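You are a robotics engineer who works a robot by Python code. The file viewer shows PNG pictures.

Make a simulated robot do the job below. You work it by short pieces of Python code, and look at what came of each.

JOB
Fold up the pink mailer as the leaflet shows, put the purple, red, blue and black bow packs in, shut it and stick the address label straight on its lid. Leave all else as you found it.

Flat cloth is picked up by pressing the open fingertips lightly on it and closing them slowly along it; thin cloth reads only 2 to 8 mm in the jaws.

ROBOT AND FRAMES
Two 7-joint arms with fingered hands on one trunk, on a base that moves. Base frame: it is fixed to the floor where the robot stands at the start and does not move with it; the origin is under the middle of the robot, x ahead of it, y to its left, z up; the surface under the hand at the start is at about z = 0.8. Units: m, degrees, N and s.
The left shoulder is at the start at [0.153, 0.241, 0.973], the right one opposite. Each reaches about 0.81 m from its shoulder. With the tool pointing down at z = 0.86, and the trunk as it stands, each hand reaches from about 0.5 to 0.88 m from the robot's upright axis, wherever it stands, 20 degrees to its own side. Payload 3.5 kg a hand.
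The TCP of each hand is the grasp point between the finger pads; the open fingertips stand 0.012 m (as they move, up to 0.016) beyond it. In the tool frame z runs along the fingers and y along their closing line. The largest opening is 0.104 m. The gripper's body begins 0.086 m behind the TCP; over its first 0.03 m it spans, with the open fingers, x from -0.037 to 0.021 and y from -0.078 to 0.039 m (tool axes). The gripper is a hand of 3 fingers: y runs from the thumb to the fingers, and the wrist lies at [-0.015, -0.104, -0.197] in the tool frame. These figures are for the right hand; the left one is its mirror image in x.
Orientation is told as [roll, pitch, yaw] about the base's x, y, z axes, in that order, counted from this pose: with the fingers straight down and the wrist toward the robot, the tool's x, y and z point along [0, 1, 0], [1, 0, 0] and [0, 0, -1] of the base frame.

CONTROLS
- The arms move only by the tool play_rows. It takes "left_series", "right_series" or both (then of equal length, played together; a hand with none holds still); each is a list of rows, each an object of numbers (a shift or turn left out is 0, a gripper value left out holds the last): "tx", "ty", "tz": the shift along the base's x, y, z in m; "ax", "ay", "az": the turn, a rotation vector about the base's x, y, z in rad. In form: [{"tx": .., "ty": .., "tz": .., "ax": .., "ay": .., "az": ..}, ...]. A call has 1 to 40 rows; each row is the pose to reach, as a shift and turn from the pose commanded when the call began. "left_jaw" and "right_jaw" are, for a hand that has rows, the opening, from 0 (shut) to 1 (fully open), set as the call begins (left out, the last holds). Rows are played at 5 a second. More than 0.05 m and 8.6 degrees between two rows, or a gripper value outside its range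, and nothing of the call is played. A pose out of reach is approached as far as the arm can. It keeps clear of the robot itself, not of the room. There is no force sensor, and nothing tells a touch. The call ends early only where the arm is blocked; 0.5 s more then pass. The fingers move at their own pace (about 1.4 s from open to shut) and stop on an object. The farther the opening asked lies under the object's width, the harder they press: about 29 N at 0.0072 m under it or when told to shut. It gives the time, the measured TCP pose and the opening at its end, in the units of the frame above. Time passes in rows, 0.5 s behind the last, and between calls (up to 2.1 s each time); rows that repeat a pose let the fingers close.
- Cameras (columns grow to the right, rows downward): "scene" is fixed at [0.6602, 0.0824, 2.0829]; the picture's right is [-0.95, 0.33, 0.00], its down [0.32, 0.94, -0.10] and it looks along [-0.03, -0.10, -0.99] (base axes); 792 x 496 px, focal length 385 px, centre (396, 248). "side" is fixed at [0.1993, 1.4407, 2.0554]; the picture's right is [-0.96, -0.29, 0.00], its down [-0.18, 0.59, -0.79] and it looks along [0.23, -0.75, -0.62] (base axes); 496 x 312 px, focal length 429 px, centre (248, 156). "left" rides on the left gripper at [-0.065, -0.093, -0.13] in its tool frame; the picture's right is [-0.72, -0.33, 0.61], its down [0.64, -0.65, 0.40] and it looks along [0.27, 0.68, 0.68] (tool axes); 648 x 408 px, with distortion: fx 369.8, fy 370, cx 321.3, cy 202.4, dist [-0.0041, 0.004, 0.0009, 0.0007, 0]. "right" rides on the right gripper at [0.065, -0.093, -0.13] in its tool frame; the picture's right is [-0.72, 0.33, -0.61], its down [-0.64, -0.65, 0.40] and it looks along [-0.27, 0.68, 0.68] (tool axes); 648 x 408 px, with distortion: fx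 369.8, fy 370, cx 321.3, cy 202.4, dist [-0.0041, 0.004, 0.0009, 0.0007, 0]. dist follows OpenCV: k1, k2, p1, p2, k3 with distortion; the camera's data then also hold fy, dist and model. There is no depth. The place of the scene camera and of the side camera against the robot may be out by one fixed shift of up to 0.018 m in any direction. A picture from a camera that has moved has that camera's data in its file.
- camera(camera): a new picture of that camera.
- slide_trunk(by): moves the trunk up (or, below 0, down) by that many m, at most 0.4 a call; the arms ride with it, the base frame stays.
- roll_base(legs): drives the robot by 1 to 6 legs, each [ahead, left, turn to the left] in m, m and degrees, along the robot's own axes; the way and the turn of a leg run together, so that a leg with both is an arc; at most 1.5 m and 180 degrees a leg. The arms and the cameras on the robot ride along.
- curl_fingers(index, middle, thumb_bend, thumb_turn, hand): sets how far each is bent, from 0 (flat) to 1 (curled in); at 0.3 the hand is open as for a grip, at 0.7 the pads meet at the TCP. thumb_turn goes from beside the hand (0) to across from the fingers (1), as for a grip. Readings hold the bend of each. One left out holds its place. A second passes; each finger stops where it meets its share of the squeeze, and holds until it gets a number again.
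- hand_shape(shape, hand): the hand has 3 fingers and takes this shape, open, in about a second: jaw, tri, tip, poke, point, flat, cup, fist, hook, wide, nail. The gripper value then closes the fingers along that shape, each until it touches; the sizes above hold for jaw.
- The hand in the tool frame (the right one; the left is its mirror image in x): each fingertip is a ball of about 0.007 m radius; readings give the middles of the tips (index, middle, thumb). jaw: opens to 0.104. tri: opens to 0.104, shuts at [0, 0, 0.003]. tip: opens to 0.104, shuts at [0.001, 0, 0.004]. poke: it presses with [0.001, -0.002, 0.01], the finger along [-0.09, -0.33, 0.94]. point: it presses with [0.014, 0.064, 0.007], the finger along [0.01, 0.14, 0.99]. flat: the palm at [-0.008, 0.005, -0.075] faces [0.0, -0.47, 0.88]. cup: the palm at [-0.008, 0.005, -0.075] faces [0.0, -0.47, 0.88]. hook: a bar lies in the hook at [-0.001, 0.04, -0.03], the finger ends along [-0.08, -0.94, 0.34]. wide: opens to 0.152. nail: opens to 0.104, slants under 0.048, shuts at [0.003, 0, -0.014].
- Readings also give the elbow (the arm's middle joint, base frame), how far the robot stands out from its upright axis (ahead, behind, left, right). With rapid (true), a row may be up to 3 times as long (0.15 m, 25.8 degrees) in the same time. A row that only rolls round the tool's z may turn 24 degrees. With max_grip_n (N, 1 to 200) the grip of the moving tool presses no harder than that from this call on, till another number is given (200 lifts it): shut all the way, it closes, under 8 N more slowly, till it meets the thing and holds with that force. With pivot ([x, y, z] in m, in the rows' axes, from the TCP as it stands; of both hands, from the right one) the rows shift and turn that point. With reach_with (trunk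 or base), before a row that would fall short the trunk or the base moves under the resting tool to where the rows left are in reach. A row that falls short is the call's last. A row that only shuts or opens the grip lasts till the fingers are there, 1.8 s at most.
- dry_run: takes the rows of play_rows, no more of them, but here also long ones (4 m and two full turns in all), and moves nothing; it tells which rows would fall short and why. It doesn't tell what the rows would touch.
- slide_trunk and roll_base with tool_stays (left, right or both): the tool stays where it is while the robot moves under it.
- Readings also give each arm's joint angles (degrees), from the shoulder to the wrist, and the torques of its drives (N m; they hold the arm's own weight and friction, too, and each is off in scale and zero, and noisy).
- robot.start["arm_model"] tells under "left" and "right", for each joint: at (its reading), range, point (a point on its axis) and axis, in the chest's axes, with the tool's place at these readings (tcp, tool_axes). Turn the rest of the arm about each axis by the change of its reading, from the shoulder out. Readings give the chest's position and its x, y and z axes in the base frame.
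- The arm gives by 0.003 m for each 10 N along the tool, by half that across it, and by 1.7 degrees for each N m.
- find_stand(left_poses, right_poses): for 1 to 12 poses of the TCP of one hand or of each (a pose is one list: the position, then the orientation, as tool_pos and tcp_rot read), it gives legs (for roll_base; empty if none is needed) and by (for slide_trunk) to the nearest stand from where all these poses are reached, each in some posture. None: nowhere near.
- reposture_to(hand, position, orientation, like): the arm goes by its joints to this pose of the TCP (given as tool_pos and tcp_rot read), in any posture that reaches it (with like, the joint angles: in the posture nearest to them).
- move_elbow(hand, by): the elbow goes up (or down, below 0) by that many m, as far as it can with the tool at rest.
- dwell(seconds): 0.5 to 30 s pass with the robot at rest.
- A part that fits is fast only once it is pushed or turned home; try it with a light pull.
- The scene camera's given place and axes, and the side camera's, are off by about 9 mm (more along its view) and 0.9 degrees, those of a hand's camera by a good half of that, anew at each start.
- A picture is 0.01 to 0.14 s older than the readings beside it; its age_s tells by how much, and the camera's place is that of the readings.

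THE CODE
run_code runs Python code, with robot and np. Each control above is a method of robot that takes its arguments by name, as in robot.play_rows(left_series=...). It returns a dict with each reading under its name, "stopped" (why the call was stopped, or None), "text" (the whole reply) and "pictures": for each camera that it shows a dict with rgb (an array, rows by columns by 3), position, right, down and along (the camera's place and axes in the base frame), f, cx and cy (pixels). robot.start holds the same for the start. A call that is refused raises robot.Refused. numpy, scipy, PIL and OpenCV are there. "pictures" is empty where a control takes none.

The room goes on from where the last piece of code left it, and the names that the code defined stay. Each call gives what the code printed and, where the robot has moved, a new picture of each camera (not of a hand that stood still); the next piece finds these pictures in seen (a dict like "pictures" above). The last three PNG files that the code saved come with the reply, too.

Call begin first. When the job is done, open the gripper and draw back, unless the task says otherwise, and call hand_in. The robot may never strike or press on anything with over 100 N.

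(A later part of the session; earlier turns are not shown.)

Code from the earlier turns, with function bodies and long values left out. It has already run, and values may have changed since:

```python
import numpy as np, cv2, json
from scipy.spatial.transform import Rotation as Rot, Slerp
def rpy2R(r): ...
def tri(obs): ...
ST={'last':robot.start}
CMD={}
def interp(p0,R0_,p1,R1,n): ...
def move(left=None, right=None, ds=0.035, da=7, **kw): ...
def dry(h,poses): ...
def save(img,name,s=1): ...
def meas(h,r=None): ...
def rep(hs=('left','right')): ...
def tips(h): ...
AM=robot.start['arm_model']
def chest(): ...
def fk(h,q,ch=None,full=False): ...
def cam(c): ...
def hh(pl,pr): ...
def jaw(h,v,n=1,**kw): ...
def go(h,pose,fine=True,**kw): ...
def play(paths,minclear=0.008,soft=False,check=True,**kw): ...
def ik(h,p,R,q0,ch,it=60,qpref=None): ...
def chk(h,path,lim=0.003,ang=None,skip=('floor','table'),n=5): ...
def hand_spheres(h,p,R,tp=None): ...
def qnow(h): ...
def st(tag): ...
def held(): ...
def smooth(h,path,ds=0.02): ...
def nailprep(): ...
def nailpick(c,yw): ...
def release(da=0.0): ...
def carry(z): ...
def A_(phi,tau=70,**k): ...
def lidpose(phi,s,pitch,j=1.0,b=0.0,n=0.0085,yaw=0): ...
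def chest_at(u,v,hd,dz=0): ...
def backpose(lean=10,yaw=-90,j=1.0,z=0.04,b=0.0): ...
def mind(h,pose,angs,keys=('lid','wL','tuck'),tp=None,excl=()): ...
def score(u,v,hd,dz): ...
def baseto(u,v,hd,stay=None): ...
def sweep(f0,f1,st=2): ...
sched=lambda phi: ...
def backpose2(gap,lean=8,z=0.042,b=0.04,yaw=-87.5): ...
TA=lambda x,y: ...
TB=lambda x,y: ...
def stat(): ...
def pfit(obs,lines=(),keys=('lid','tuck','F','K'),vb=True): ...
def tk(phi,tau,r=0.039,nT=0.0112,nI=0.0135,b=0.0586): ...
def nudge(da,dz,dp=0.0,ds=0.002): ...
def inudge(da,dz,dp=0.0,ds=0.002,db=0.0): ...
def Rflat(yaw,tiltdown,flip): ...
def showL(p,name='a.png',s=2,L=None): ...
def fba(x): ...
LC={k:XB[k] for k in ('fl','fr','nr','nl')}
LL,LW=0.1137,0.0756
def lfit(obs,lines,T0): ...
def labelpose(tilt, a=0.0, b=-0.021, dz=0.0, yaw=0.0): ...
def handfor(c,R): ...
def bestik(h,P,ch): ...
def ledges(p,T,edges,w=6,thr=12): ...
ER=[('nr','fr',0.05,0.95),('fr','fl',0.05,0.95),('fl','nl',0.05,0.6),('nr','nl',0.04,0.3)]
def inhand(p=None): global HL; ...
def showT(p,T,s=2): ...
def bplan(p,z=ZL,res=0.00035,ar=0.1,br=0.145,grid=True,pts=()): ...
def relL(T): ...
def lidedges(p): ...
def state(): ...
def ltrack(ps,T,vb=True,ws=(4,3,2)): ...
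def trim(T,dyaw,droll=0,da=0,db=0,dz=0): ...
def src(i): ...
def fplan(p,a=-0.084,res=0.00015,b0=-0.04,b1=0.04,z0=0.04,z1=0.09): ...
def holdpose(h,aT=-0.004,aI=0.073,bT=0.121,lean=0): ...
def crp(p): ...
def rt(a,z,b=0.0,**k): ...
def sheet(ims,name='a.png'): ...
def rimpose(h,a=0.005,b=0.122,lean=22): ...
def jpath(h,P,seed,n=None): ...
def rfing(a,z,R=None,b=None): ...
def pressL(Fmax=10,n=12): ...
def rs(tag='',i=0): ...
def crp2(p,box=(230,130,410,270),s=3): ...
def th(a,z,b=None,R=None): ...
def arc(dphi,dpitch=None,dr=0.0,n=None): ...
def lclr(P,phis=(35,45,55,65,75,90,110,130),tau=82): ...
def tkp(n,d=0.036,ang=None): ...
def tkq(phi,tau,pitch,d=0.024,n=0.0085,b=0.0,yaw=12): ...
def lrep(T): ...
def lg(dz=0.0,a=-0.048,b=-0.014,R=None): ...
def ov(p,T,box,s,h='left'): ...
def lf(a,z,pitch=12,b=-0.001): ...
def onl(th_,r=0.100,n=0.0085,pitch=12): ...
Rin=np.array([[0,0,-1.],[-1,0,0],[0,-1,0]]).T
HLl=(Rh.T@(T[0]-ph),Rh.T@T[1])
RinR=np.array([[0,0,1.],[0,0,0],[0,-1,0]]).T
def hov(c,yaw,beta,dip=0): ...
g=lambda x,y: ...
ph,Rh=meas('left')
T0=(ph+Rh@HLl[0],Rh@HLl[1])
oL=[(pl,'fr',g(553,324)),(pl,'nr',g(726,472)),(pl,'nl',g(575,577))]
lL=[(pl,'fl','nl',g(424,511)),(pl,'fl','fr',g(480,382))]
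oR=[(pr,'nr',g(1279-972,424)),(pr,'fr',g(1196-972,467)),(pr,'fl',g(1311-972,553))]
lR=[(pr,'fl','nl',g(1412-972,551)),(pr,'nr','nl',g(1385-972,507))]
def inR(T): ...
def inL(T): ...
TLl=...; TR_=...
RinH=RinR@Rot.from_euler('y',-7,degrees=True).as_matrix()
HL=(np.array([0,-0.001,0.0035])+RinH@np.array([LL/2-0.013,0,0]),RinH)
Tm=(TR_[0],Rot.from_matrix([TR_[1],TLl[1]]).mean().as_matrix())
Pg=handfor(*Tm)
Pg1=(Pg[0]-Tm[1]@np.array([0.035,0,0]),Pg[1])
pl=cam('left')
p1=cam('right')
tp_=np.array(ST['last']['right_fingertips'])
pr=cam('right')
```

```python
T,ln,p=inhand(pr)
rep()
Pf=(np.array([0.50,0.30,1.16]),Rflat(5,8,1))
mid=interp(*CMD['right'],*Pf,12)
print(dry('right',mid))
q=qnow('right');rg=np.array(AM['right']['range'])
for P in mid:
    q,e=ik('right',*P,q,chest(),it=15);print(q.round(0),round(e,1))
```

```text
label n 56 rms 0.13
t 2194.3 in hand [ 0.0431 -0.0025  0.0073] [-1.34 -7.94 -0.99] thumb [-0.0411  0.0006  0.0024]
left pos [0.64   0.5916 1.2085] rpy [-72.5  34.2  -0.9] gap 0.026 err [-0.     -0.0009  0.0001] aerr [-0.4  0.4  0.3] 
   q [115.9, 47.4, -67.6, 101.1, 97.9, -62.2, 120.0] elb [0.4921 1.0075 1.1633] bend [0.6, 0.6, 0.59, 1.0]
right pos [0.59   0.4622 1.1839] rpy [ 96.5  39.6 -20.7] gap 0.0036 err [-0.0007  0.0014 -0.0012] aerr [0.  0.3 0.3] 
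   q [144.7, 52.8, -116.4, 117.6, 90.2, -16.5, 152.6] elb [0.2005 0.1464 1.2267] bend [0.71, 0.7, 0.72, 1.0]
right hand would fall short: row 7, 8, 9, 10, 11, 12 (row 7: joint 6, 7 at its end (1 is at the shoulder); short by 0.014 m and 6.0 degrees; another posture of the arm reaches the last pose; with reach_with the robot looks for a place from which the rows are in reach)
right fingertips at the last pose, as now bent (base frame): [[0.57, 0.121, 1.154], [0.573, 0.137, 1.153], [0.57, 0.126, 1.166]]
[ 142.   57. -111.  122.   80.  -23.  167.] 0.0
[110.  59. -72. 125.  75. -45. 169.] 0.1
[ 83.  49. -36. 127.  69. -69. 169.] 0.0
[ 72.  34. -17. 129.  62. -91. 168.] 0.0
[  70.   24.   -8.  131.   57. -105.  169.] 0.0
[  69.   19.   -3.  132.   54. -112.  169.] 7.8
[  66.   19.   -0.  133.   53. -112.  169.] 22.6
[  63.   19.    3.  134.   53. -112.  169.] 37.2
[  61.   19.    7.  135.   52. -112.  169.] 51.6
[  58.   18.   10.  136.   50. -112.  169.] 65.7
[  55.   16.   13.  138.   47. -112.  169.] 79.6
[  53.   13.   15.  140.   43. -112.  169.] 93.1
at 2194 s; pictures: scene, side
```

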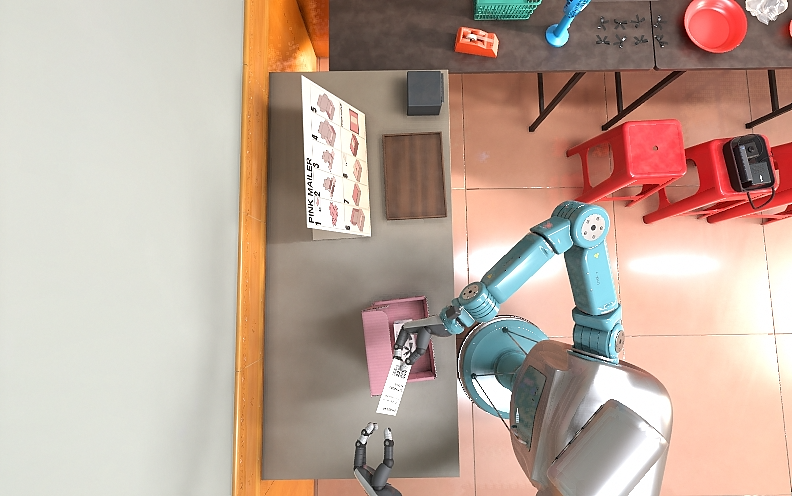

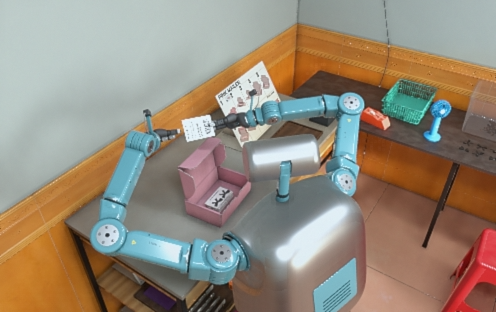

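```python
lp=[(np.array([0.62,0.70,1.2]),rpy2R([-45,10,-15])),(np.array([0.60,0.78,1.15]),rpy2R([0,-25,-50]))]
assert chk('left',lp,lim=0.03);move(left=lp)
baseto(-0.08,0.62,-20)
Pf=(np.array([0.42,0.22,1.14]),Rflat(0,8,1))
pth,qg=jpath('right',Pf,[90,72,-89,123,27,-35,-120.]);print(qnow('right').round(0),qg.round(0),len(pth))
for P in pth[::4]:
    L=hand_spheres('right',*P);print(P[0].round(3),'lo',(L[:,:3]-L[:,3:]).min(0).round(2),'hi',(L[:,:3]+L[:,3:]).max(0).round(2),round(hh(CMD['left'],P),2))
print(dry('right',pth[:len(pth)//2]).split('\n')[0])
```

```text
left contacts {} | every row is in reach
base [-0.0759  0.6231] -19.6 []
[ 145.   53. -116.  118.   91.  -17.  152.] [ 121.   55.  -78.  113.   82.  -76. -139.] 52
[0.42  0.381 1.181] lo [0.2  0.2  1.14] hi [0.44 0.39 1.31] 0.28
[0.414 0.384 1.165] lo [0.2  0.21 1.15] hi [0.43 0.39 1.31] 0.28
[0.409 0.38  1.147] lo [0.2  0.21 1.13] hi [0.43 0.39 1.3 ] 0.28
[0.404 0.37  1.129] lo [0.2  0.21 1.12] hi [0.43 0.38 1.28] 0.29
[0.402 0.354 1.114] lo [0.2  0.21 1.1 ] hi [0.43 0.38 1.28] 0.31
[0.401 0.332 1.102] lo [0.2  0.21 1.09] hi [0.42 0.37 1.29] 0.32
[0.402 0.309 1.097] lo [0.2  0.21 1.09] hi [0.42 0.35 1.29] 0.32
[0.405 0.285 1.097] lo [0.2  0.21 1.09] hi [0.42 0.35 1.29] 0.33
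[0.408 0.263 1.102] lo [0.2  0.2  1.09] hi [0.43 0.34 1.3 ] 0.34
[0.413 0.245 1.11 ] lo [0.2  0.19 1.09] hi [0.43 0.33 1.3 ] 0.36
[0.417 0.232 1.121] lo [0.2  0.16 1.1 ] hi [0.43 0.31 1.31] 0.37
[0.42  0.224 1.13 ] lo [0.2  0.14 1.1 ] hi [0.43 0.29 1.31] 0.4
[0.421 0.22  1.137] lo [0.2  0.13 1.1 ] hi [0.43 0.28 1.31] 0.42
every row is in reach
at 2200 s; pictures: scene, right, left, side
```

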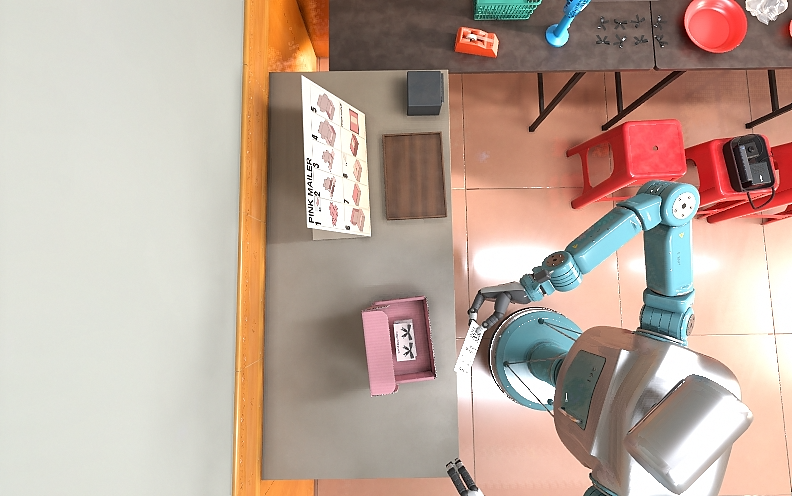

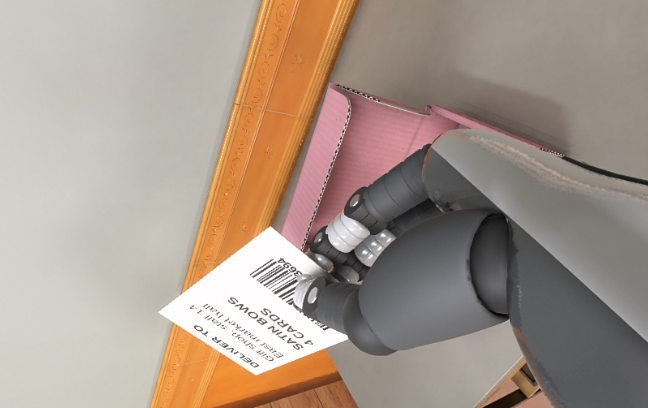

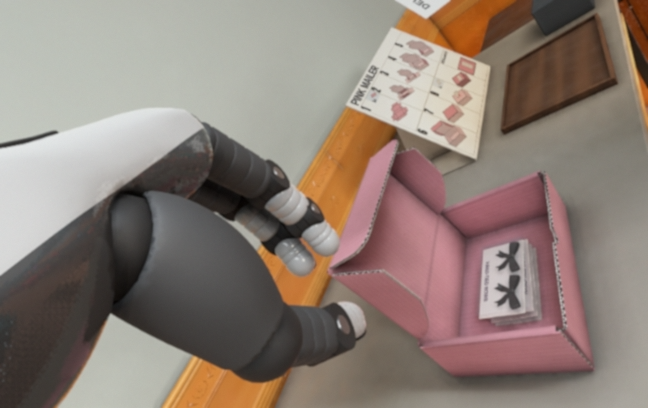

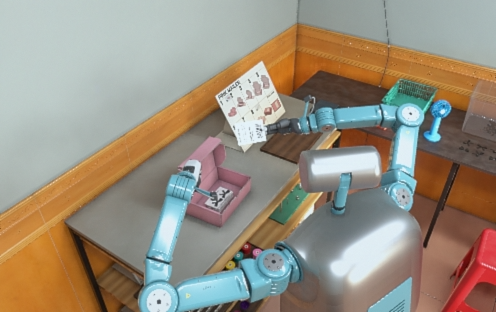

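```python
play({'right':pth[:26]});T,ln,p=inhand()
print(dry('right',pth[26:]).split('\n')[0])
play({'right':pth[26:]});rep();T,ln,p=inhand()
```

```text
label n 38 rms 0.08
t 2205.7 in hand [ 0.0392 -0.0027  0.0099] [-2.58 -7.09  0.87] thumb [-0.037   0.0023 -0.0013]
every row is in reach
left pos [0.4579 0.696  1.1498] rpy [ -0.5 -24.9 -54.3] gap 0.026 err [-0.      0.0004 -0.0009] aerr [0. 0. 0.] 
   q [108.6, 78.3, -55.0, 123.0, 98.3, -62.8, 17.4] elb [0.2724 1.0582 1.1261] bend [0.6, 0.6, 0.59, 1.0]
right pos [0.4193 0.2212 1.1402] rpy [ -0.1  82.2 180. ] gap 0.0007 err [-0.0007  0.0012  0.0002] aerr [ 0.  -0.2  0.1] 
   q [148.4, 54.0, -112.8, 112.8, 91.0, -58.4, -138.0] elb [-0.0036  0.0981  1.235 ] bend [0.71, 0.7, 0.7, 1.0]
label n 56 rms 0.07
t 2211.4 in hand [ 0.0446 -0.0017  0.0069] [-2.83 -7.66 -0.7 ] thumb [-0.042   0.      0.0026]
at 2211 s; pictures: scene, right, side
```

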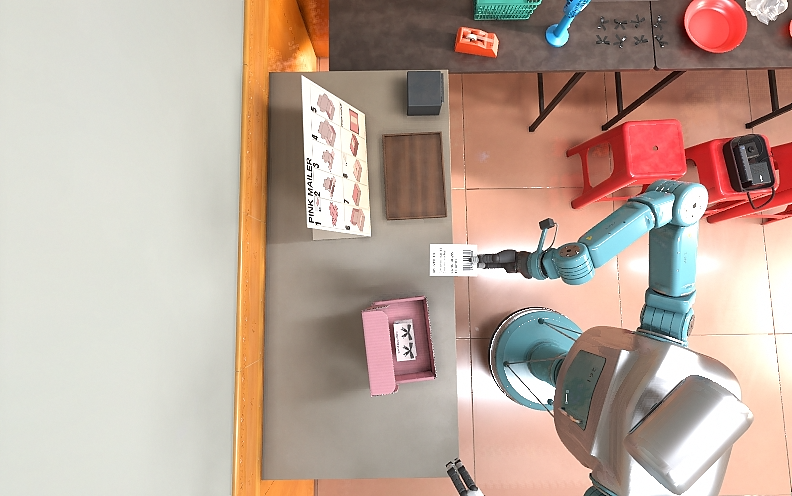

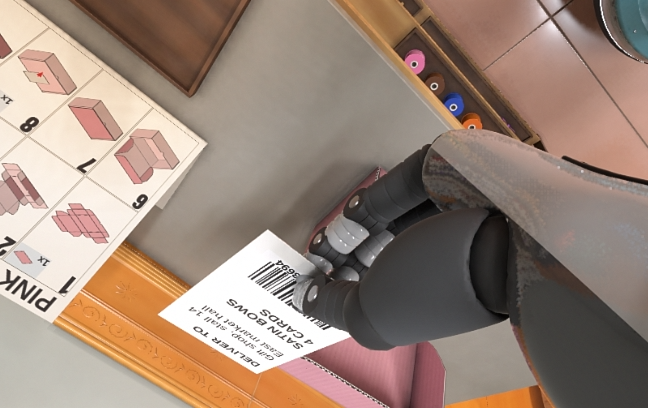

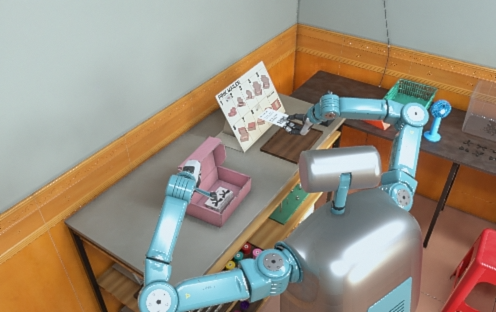

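```python
ps=cam('scene');pd=cam('side')
print('fan base',tri([(ps,557,37),(pd,434,137)]))
print('fan head',tri([(ps,577,2),(pd,441,108)]))
print('tape',tri([(ps,477,42),(pd,374,117)]),'basket',tri([(ps,505,10),(pd,410,98)]))
ch=chest_at(-0.084,0.068,-20);q=qnow('right')
for P in [(np.array([0.41,-0.333,1.14]),Rflat(0,8,1)),(np.array([0.42,-0.355,1.0]),Rflat(0,8,1)),(np.array([0.435,-0.355,0.88]),Rflat(1,8,1))]:
    q,e=ik('right',*P,q,ch);print(q.round(0),e,fk('right',q,ch,True)[2][3].round(3))
print(LC)
```

```text
fan base (array([ 0.0059, -0.6518,  0.7137]), [0.003312726140304415, 0.003312726140304526])
fan head (array([ 0.0158, -0.6507,  0.8914]), [0.0019325256160693896, 0.0019325256160694197])
tape (array([ 0.3199, -0.5952,  0.7562]), [0.0026074726472085715, 0.0026074726472085632]) basket (array([ 0.2101, -0.6835,  0.8493]), [0.036918627708712445, 0.036918627708712355])
[ 131.   56.  -91.  113.   85.  -69. -138.] 0.0009861941203518545 [ 0.008 -0.47   1.192]
[ 111.   61.  -94.  118.   64.  -57. -134.] 0.0006860595952904311 [ 0.    -0.486  1.123]
[  94.   58.  -97.  112.   45.  -45. -128.] 0.0004980128459289308 [ 0.017 -0.48   1.069]
{'fl': array([ 0.5398, -0.3151,  0.8773]), 'fr': array([ 0.5407, -0.3907,  0.8775]), 'nr': array([ 0.427 , -0.3926,  0.8777]), 'nl': array([ 0.4263, -0.3171,  0.8764])}
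at 2211 s; pictures: none, as the robot has not moved
```

```python
baseto(-0.084,0.068,-20)
T,ln,p=inhand()
cD=np.mean(list(LC.values()),0);RD=Rot.from_euler('z',0.9,degrees=True).as_matrix()
def dpose(dz,du=0.0,tilt=0): return handfor(cD+[du,0,dz],RD@Rot.from_euler('y',tilt,degrees=True).as_matrix())
rp=[dpose(0.12,-0.01),dpose(0.03)]
print(dry('right',rp+[dpose(0)]).split('\n')[0],dpose(0)[0])
smooth('right',rp,ds=0.025);go('right',rp[-1]);rep()
pr=cam('right');T,ln,p=inhand(pr);showL(pr,'b.png')
```

```text
base [-0.0841  0.0647] -20.0 []
label n 52 rms 0.17
t 2214.7 in hand [ 0.0426 -0.0011  0.0079] [-2.95 -7.47 -0.67] thumb [-0.0401 -0.0004  0.0012]
every row is in reach [ 0.4402 -0.3538  0.875 ]
left pos [0.4473 0.1418 1.1506] rpy [ -0.4 -24.8 -54.2] gap 0.026 err [ 0.0002 -0.0016  0.0001] aerr [ 0.1  0.2 -0. ] 
   q [109.2, 78.1, -54.6, 122.8, 98.6, -63.4, 17.5] elb [0.266  0.5038 1.1217] bend [0.6, 0.6, 0.59, 1.0]
right pos [ 0.4408 -0.354   0.9052] rpy [-23.3  82.2 158.9] gap 0.0011 err [ 0.0006 -0.0002  0.0002] aerr [ 0.  -0.3  0.4] 
   q [118.3, 55.0, -121.8, 112.0, 51.4, -33.9, -119.4] elb [ 0.0261 -0.479   1.1317] bend [0.71, 0.7, 0.71, 1.0]
label n 55 rms 0.13
t 2219.6 in hand [ 0.0435 -0.0007  0.0059] [-2.4  -7.37 -0.83] thumb [-0.0407 -0.001   0.0032]
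at 2220 s; pictures: scene, right, left, side, b.png
```

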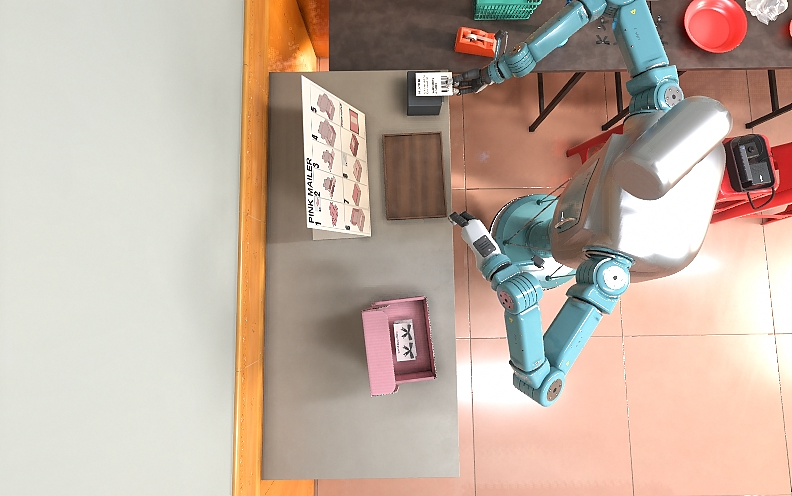

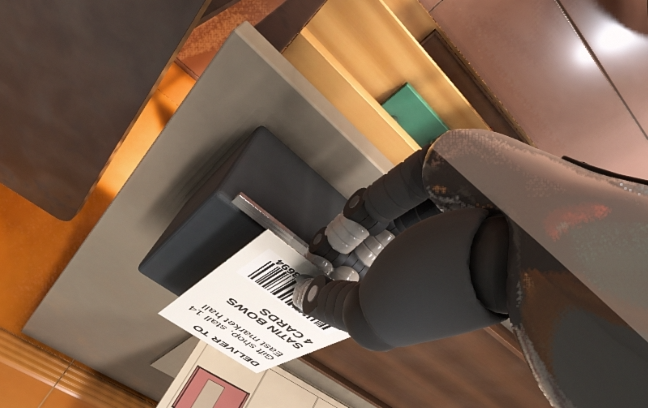

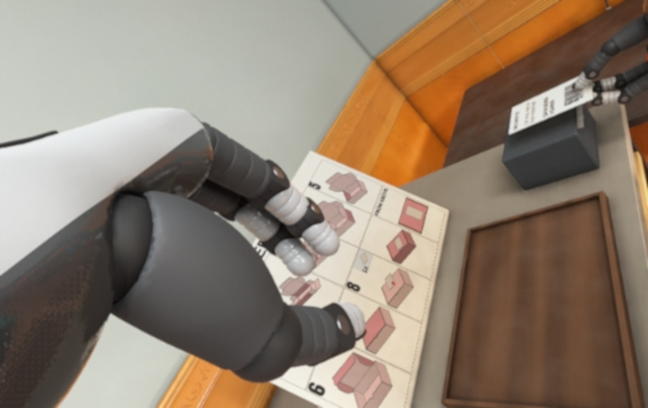

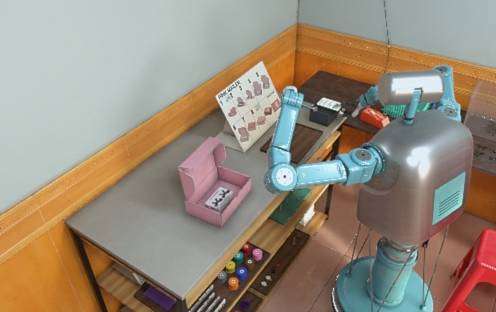

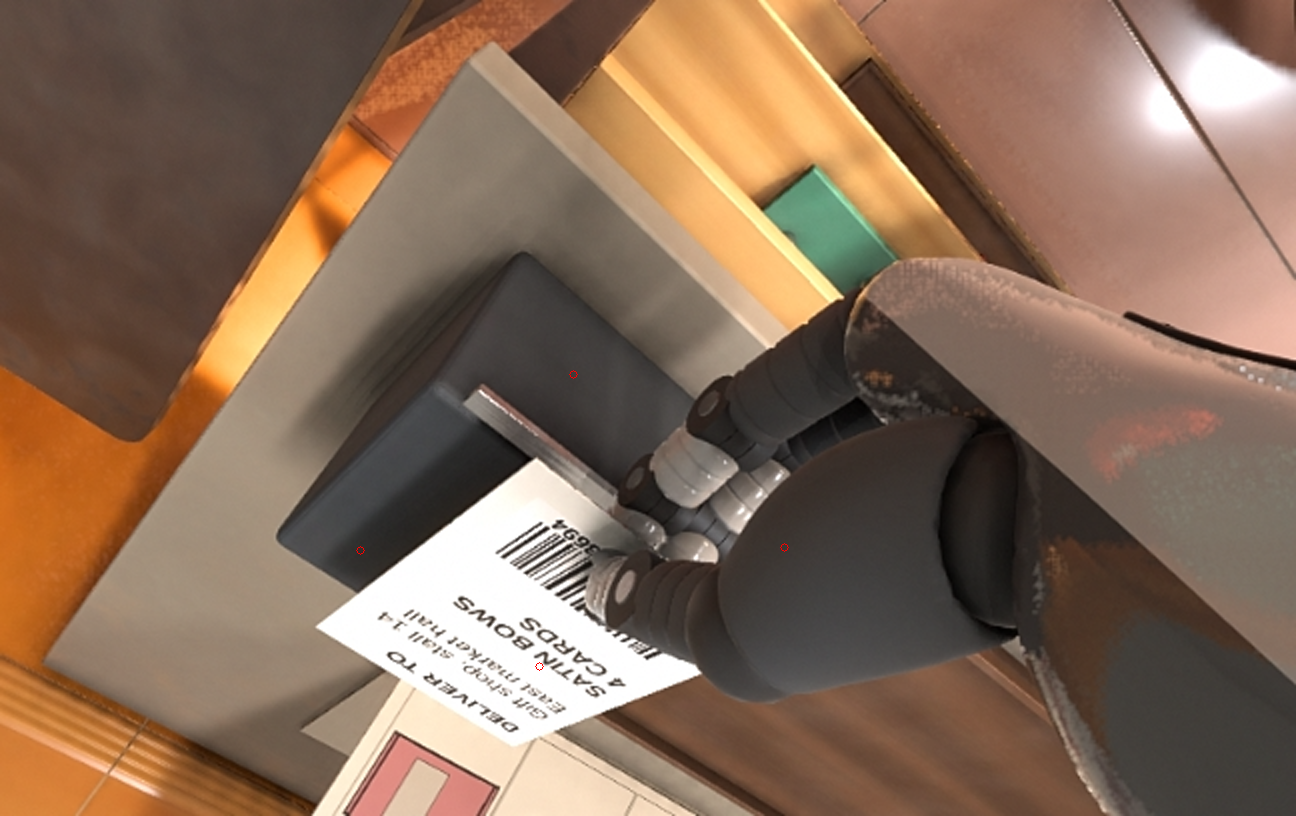

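```python
smooth('right',[dpose(0.02,-0.009),dpose(0.002,-0.009)],ds=0.006);go('right',dpose(0.002,-0.009))
print(tips('right'));T,ln,p=inhand();print(T[0].round(4),Rot.from_matrix(T[1]).as_euler('xyz',degrees=True).round(1))
jaw('right',0.06,n=3);jaw('right',0.25,n=3)
p1=cam('right');T,ln=ltrack([(p1,ER)],T);print(T[0].round(4),Rot.from_matrix(T[1]).as_euler('xyz',degrees=True).round(1))
save(p1['rgb'][150:,100:450],'c.png',3)
```

```text
[[ 0.4315 -0.3619  0.8719]
 [ 0.4314 -0.3447  0.8705]
 [ 0.4323 -0.3573  0.8822]]
label n 34 rms 0.12
t 2222.7 in hand [ 0.0314 -0.001   0.0076] [-2.69 -7.42 -0.82] thumb [-0.0289 -0.0004  0.0001]
[ 0.4612 -0.3564  0.8822] [-0.2 -0.1  1.1]
label n 25 rms 0.16
[ 0.4633 -0.3573  0.8807] [-1.   0.5  0.6]
at 2225 s; pictures: scene, right, side, c.png
```

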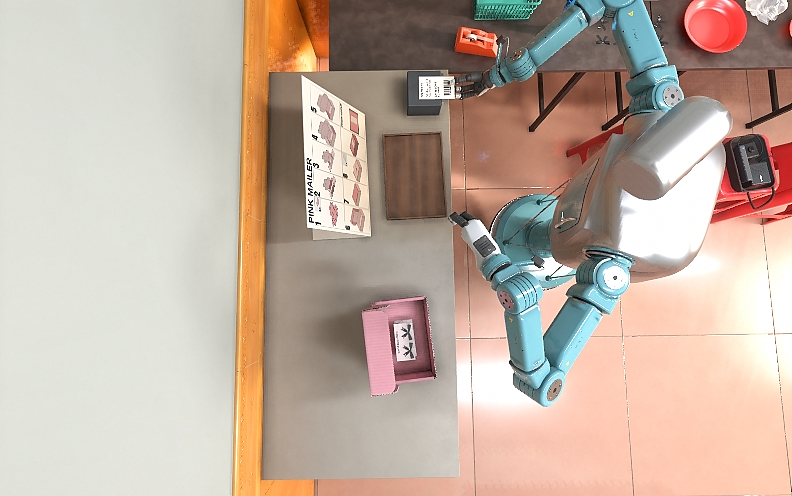

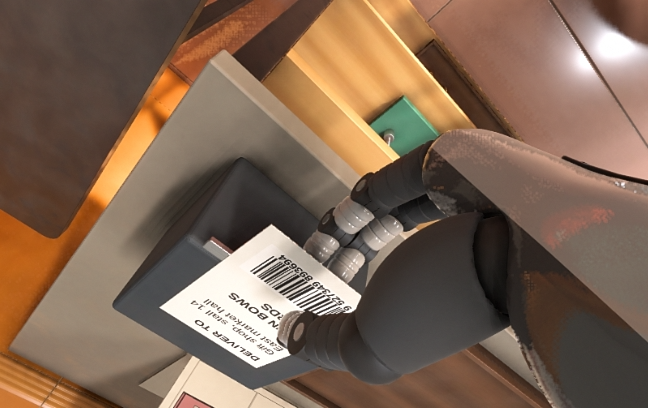

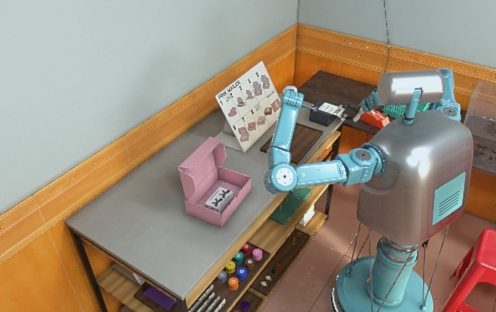

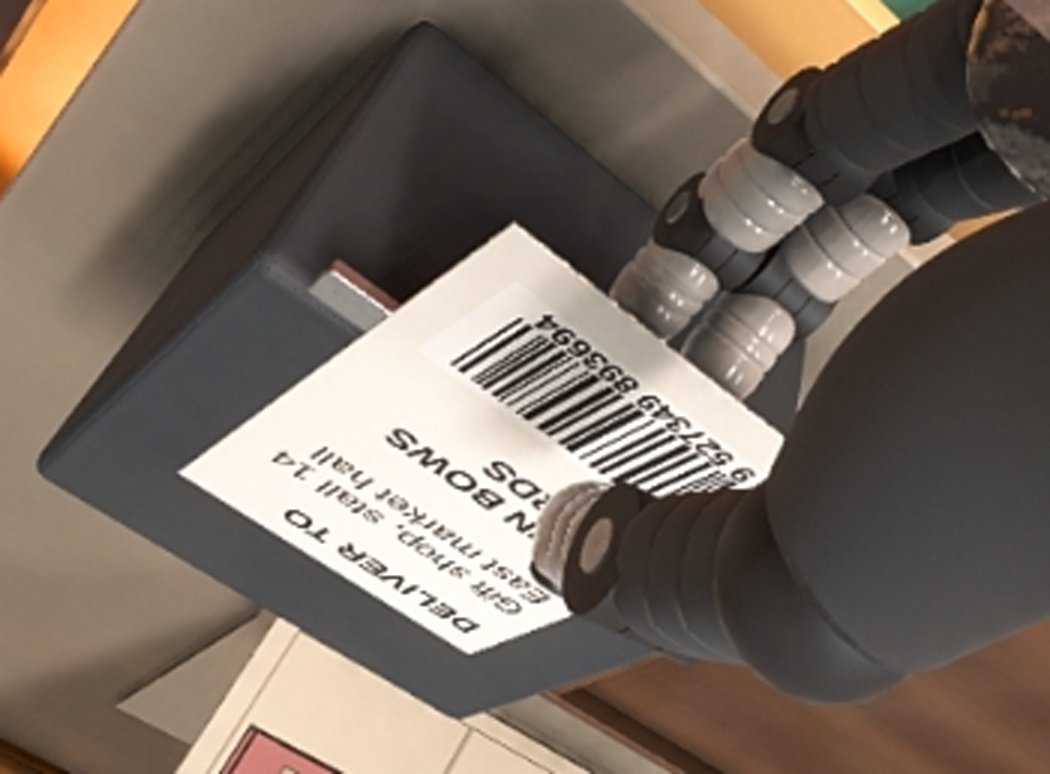

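```python
Ppark=CMD['right']
smooth('right',[(CMD['right'][0]+[-0.04,0,0],CMD['right'][1])],ds=0.012)
pr=cam('right');T0=(cD+[-0.009,0,0],RD)
EAll=[('nr','fr',0.05,0.95),('fr','fl',0.05,0.95),('fl','nl',0.05,0.3),('nr','nl',0.04,0.7)]
TD,ln=ltrack([(pr,EAll)],T0,ws=(6,4,2));print(TD[0].round(4),Rot.from_matrix(TD[1]).as_euler('xyz',degrees=True).round(1))
save(ov(pr,TD,(100,150,450,408),3,'right'),'c.png')
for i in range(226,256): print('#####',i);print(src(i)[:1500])
```

```text
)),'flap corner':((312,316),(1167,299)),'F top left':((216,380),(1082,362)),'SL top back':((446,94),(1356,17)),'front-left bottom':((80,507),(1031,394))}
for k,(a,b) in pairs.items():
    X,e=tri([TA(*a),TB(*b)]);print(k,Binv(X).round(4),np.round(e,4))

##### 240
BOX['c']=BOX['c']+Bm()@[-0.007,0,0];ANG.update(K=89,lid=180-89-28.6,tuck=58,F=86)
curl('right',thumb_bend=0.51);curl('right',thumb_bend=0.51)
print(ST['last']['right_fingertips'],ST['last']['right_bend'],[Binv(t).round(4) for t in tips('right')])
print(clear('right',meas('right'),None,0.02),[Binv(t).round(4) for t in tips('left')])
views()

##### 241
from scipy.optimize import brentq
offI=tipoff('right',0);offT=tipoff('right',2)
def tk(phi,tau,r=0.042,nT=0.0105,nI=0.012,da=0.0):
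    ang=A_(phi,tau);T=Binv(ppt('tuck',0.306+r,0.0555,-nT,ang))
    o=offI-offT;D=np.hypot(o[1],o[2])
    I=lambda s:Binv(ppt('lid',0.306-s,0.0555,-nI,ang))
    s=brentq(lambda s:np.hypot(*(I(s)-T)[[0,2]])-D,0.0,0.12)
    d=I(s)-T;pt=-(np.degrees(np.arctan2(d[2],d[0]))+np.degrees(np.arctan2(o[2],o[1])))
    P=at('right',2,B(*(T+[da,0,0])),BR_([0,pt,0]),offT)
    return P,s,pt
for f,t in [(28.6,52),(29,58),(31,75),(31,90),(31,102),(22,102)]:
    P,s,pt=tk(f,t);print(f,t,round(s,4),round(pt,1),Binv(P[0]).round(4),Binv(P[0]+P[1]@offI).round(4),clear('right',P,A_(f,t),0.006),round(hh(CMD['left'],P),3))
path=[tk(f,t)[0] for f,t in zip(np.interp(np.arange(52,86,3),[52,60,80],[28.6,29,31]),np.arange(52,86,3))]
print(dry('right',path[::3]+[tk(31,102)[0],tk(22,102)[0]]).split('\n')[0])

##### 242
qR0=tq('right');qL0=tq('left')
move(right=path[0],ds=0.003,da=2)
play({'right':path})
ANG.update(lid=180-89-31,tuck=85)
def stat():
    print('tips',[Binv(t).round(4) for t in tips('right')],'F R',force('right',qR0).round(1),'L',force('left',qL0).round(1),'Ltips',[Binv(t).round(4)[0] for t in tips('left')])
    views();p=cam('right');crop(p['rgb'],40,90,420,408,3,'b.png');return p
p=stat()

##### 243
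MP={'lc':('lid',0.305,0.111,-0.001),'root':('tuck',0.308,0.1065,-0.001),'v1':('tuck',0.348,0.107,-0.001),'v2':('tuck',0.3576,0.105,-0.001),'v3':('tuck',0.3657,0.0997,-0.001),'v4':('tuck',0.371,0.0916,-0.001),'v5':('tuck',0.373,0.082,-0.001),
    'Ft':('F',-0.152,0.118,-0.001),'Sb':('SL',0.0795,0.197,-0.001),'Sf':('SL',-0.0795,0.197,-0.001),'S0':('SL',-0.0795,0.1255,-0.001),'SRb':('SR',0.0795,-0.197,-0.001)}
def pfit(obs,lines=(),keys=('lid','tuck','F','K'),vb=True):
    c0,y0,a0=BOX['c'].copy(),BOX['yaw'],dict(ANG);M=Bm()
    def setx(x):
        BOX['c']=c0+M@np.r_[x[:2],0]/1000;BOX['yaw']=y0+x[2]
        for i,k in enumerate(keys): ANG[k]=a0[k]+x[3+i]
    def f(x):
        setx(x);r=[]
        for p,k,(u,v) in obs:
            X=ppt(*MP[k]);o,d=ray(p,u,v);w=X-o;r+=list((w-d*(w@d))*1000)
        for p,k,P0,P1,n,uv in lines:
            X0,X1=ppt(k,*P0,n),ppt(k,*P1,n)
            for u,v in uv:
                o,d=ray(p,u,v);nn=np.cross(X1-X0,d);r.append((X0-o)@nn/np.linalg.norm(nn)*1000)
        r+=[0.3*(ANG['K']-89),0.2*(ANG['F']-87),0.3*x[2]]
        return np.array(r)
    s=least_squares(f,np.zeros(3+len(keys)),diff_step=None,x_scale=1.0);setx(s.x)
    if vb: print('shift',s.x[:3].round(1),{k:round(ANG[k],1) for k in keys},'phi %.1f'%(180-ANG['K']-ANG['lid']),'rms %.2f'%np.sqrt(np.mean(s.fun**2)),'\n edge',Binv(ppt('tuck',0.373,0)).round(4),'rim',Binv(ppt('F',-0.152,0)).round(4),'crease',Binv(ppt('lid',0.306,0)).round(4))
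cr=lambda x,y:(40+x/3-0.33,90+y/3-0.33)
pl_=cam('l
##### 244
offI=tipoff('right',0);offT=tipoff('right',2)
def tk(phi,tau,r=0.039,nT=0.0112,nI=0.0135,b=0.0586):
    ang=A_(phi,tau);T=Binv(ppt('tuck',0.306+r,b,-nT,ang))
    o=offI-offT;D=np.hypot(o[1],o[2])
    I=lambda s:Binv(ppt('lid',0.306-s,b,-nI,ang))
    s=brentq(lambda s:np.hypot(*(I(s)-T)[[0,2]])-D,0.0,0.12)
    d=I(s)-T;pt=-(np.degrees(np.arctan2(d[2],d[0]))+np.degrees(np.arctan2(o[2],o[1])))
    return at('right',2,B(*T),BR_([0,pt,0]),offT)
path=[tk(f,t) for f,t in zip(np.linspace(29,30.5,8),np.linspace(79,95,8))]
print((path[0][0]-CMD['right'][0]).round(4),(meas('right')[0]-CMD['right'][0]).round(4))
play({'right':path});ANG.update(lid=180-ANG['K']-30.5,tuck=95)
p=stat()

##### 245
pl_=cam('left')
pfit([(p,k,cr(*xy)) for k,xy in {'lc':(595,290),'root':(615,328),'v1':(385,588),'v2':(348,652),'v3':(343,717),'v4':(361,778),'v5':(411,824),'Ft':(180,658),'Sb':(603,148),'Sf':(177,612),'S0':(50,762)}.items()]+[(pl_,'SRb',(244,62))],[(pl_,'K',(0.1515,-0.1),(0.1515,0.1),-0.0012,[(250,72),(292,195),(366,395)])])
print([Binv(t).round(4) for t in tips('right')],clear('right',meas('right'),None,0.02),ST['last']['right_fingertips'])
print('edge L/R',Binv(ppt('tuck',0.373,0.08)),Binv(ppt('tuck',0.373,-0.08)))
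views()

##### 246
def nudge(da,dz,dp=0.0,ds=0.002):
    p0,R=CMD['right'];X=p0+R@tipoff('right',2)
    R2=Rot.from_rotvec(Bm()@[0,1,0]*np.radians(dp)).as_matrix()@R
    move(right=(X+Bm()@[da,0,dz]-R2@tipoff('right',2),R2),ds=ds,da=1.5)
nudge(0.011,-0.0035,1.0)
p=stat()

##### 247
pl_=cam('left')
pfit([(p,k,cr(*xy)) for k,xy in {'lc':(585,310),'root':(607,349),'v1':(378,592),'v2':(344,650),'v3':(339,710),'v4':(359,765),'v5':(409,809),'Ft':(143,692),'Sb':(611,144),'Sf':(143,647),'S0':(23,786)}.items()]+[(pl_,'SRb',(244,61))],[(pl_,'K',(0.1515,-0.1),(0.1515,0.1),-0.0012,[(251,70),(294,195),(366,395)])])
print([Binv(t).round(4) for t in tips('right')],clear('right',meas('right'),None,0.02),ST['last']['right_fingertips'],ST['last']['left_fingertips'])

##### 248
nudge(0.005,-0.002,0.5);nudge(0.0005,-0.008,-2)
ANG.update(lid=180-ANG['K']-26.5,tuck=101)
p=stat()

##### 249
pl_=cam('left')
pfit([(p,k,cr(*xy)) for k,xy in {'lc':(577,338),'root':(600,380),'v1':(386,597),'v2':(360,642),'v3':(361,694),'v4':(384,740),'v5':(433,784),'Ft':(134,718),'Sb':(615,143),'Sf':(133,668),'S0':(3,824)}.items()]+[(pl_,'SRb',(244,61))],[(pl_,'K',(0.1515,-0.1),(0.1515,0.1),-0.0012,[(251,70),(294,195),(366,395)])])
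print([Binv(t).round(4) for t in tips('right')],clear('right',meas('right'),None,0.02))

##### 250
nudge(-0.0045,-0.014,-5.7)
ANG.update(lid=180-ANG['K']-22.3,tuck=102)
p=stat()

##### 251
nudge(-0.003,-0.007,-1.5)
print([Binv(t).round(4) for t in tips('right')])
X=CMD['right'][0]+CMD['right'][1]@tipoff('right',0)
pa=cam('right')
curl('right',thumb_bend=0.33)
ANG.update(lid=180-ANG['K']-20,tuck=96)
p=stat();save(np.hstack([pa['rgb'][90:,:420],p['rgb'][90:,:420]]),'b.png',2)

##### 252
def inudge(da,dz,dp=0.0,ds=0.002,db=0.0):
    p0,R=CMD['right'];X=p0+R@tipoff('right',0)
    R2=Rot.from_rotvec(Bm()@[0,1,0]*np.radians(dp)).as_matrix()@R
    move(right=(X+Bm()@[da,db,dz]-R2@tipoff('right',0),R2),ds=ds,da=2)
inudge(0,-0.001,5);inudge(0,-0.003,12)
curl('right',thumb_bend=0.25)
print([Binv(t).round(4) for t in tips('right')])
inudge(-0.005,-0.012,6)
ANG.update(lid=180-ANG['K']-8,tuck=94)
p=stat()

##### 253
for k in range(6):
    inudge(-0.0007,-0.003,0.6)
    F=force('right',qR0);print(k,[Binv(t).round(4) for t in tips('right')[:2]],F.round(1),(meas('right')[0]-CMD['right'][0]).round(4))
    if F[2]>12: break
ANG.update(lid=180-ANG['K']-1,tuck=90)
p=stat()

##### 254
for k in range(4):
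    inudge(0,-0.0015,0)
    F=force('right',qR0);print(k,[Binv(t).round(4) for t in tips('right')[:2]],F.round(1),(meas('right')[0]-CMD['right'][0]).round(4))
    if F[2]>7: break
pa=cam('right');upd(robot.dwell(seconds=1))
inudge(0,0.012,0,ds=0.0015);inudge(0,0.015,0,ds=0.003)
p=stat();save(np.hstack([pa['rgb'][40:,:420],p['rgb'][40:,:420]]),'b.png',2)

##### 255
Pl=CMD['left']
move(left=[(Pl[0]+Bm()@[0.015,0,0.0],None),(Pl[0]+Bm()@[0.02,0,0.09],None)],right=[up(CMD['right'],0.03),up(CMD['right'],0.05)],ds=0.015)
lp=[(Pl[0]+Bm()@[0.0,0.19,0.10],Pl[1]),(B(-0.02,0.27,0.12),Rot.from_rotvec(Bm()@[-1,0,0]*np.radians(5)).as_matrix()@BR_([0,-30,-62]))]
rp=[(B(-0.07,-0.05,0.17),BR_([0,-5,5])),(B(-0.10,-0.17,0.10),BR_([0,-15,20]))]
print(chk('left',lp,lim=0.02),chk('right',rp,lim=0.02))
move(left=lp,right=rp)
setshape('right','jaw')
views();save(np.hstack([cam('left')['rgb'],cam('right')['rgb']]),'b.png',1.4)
at 2227 s; pictures: scene, right, side, c.png
```

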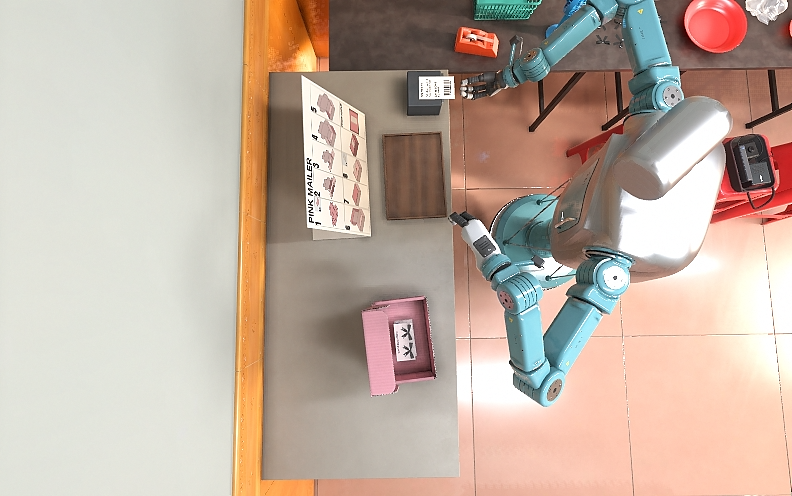

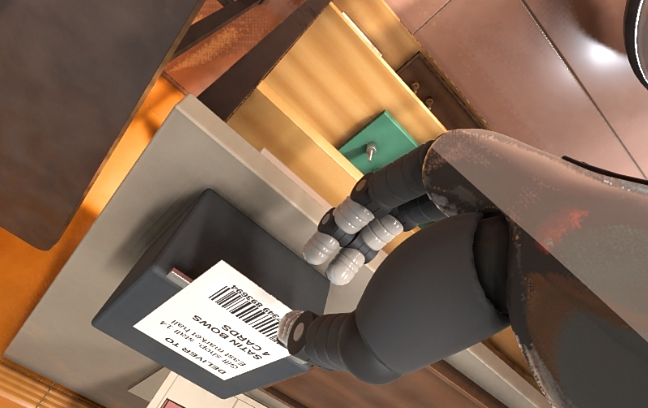

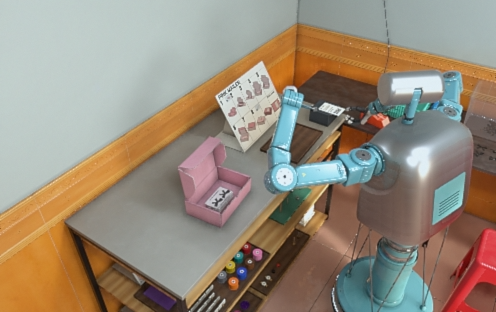

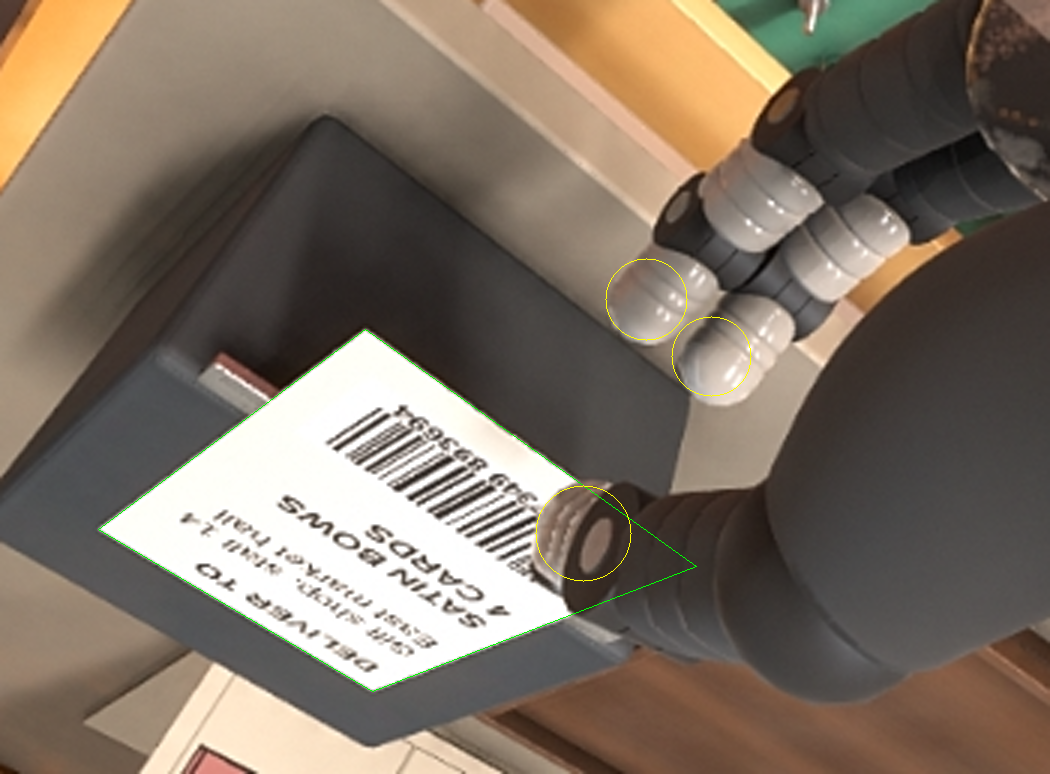

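```python
print(TD[0].round(4),Rot.from_matrix(TD[1]).as_euler('xyz',degrees=True).round(1))
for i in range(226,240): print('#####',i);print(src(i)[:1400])
```

```text
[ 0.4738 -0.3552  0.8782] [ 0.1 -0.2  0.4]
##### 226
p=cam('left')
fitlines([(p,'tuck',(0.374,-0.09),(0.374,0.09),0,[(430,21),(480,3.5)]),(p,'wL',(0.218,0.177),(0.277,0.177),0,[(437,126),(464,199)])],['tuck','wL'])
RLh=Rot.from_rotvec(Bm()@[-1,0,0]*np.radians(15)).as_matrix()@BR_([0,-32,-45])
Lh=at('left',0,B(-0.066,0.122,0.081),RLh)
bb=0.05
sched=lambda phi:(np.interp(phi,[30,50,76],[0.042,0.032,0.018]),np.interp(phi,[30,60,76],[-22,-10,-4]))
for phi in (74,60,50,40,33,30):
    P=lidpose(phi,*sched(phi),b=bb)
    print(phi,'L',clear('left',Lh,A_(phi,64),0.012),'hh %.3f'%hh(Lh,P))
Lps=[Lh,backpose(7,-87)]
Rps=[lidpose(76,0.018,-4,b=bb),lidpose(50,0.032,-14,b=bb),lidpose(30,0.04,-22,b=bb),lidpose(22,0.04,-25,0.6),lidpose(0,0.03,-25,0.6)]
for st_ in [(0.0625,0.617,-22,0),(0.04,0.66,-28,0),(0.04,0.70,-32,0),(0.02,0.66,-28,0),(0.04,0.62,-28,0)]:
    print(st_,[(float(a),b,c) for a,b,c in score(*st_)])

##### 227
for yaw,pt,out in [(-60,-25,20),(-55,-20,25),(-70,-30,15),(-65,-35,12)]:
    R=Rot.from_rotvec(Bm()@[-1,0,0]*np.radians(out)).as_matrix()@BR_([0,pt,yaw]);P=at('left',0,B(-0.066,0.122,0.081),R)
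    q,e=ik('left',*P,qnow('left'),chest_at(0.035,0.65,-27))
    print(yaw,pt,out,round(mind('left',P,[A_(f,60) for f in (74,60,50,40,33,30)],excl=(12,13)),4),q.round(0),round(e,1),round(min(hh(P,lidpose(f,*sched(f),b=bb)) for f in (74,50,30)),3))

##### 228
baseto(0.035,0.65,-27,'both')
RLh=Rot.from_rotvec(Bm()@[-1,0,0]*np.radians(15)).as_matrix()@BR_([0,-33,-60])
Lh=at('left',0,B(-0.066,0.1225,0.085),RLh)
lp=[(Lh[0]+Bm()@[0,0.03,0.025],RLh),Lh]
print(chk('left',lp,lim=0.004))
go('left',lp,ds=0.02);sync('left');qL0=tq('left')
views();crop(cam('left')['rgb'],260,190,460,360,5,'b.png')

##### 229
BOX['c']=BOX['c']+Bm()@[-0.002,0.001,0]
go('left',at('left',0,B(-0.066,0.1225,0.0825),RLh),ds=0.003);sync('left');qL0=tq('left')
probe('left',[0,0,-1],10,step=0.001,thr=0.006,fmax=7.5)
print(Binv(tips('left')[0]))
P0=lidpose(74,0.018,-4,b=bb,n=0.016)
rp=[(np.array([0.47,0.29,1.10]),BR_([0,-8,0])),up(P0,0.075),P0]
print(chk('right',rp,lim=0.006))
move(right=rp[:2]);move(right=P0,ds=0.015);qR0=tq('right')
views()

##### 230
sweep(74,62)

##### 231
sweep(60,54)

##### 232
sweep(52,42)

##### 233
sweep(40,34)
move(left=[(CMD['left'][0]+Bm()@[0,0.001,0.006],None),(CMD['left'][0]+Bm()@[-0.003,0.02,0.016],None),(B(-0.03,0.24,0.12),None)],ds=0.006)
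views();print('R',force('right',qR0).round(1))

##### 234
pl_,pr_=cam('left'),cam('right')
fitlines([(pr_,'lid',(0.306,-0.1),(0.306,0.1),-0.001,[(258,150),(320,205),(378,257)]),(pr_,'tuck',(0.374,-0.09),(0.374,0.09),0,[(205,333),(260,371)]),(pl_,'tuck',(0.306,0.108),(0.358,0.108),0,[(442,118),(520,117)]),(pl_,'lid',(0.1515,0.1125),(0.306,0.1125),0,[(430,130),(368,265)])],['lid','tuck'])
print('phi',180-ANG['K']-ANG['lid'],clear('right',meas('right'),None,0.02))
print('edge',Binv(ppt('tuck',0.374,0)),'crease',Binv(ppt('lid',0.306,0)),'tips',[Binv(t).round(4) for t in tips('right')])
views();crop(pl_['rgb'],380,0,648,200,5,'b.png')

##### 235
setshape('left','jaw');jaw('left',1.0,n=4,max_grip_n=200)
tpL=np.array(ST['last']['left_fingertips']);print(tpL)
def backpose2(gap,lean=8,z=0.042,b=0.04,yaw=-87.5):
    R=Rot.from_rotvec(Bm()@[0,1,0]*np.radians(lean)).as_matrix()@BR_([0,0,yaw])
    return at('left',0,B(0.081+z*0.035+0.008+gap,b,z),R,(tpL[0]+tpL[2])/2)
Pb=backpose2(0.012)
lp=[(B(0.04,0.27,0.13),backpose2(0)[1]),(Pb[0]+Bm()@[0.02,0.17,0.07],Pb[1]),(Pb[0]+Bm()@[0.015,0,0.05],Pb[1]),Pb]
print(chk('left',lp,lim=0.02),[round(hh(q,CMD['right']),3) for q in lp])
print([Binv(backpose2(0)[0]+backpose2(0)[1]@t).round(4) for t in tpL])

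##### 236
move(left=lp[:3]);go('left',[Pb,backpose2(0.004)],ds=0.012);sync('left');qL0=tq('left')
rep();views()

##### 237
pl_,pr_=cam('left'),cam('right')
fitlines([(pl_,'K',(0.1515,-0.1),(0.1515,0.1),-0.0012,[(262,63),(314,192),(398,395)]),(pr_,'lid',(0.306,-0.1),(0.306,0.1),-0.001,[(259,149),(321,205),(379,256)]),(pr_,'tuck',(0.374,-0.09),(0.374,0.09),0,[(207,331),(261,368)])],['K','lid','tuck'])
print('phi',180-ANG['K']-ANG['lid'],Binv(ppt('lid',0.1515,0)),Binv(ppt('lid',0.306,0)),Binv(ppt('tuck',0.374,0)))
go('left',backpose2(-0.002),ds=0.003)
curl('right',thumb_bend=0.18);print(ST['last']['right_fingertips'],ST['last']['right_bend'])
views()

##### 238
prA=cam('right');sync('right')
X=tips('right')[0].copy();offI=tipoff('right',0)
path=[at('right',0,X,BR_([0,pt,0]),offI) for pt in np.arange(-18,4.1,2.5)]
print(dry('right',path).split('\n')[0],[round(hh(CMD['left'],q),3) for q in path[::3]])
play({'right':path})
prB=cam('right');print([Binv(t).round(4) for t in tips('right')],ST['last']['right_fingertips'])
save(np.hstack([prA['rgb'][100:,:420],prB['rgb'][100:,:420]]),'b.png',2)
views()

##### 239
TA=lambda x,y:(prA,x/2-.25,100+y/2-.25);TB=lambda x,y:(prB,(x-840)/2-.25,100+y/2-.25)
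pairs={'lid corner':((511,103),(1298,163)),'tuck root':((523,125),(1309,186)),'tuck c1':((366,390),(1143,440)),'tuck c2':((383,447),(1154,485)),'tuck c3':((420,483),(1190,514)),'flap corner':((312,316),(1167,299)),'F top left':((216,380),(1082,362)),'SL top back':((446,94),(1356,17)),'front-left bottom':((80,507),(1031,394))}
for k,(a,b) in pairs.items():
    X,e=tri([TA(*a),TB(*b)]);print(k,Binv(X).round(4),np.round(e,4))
at 2227 s; pictures: none, as the robot has not moved
```

```python
smooth('right',[(CMD['right'][0]+[-0.02,0,0.04],CMD['right'][1]),(np.array([0.41,-0.32,1.14]),Rflat(0,8,1))],ds=0.035)
baseto(-0.08,0.45,-15)
Pn=(np.array([0.40,0.16,1.06]),rpy2R([0,-20,5]))
pth,qg=jpath('right',Pn,[110,50,-91,115,95,-40,45.]);print(qnow('right').round(0),qg.round(0),len(pth))
for P in pth[::4]:
    L=hand_spheres('right',*P);print(P[0].round(3),'lo',(L[:,:3]-L[:,3:]).min(0).round(2),'hi',(L[:,:3]+L[:,3:]).max(0).round(2),round(hh(CMD['left'],P),2))
n2=len(pth)//2;print(dry('right',pth[:n2]).split('\n')[0])
```

```text
base [-0.0834  0.4554] -14.3 []
[ 146.   53. -108.  114.   89.  -61. -135.] [117.  58. -82. 127.  62. -66.  58.] 36
[0.443 0.109 1.139] lo [0.22 0.01 1.1 ] hi [0.46 0.16 1.31] 0.42
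[0.439 0.103 1.128] lo [0.21 0.01 1.09] hi [0.45 0.16 1.31] 0.41
[0.432 0.099 1.115] lo [0.21 0.02 1.09] hi [0.45 0.17 1.3 ] 0.39
[0.425 0.099 1.101] lo [0.21 0.03 1.08] hi [0.44 0.18 1.29] 0.38
[0.417 0.103 1.088] lo [0.21 0.06 1.06] hi [0.44 0.19 1.28] 0.37
[0.409 0.11  1.075] lo [0.21 0.08 1.06] hi [0.44 0.2  1.28] 0.36
[0.403 0.122 1.066] lo [0.2  0.08 1.05] hi [0.43 0.2  1.27] 0.36
[0.4   0.135 1.06 ] lo [0.2  0.08 1.05] hi [0.43 0.2  1.26] 0.36
[0.399 0.15  1.058] lo [0.19 0.09 1.04] hi [0.43 0.23 1.26] 0.36
every row is in reach
at 2233 s; pictures: scene, right, left, side
```

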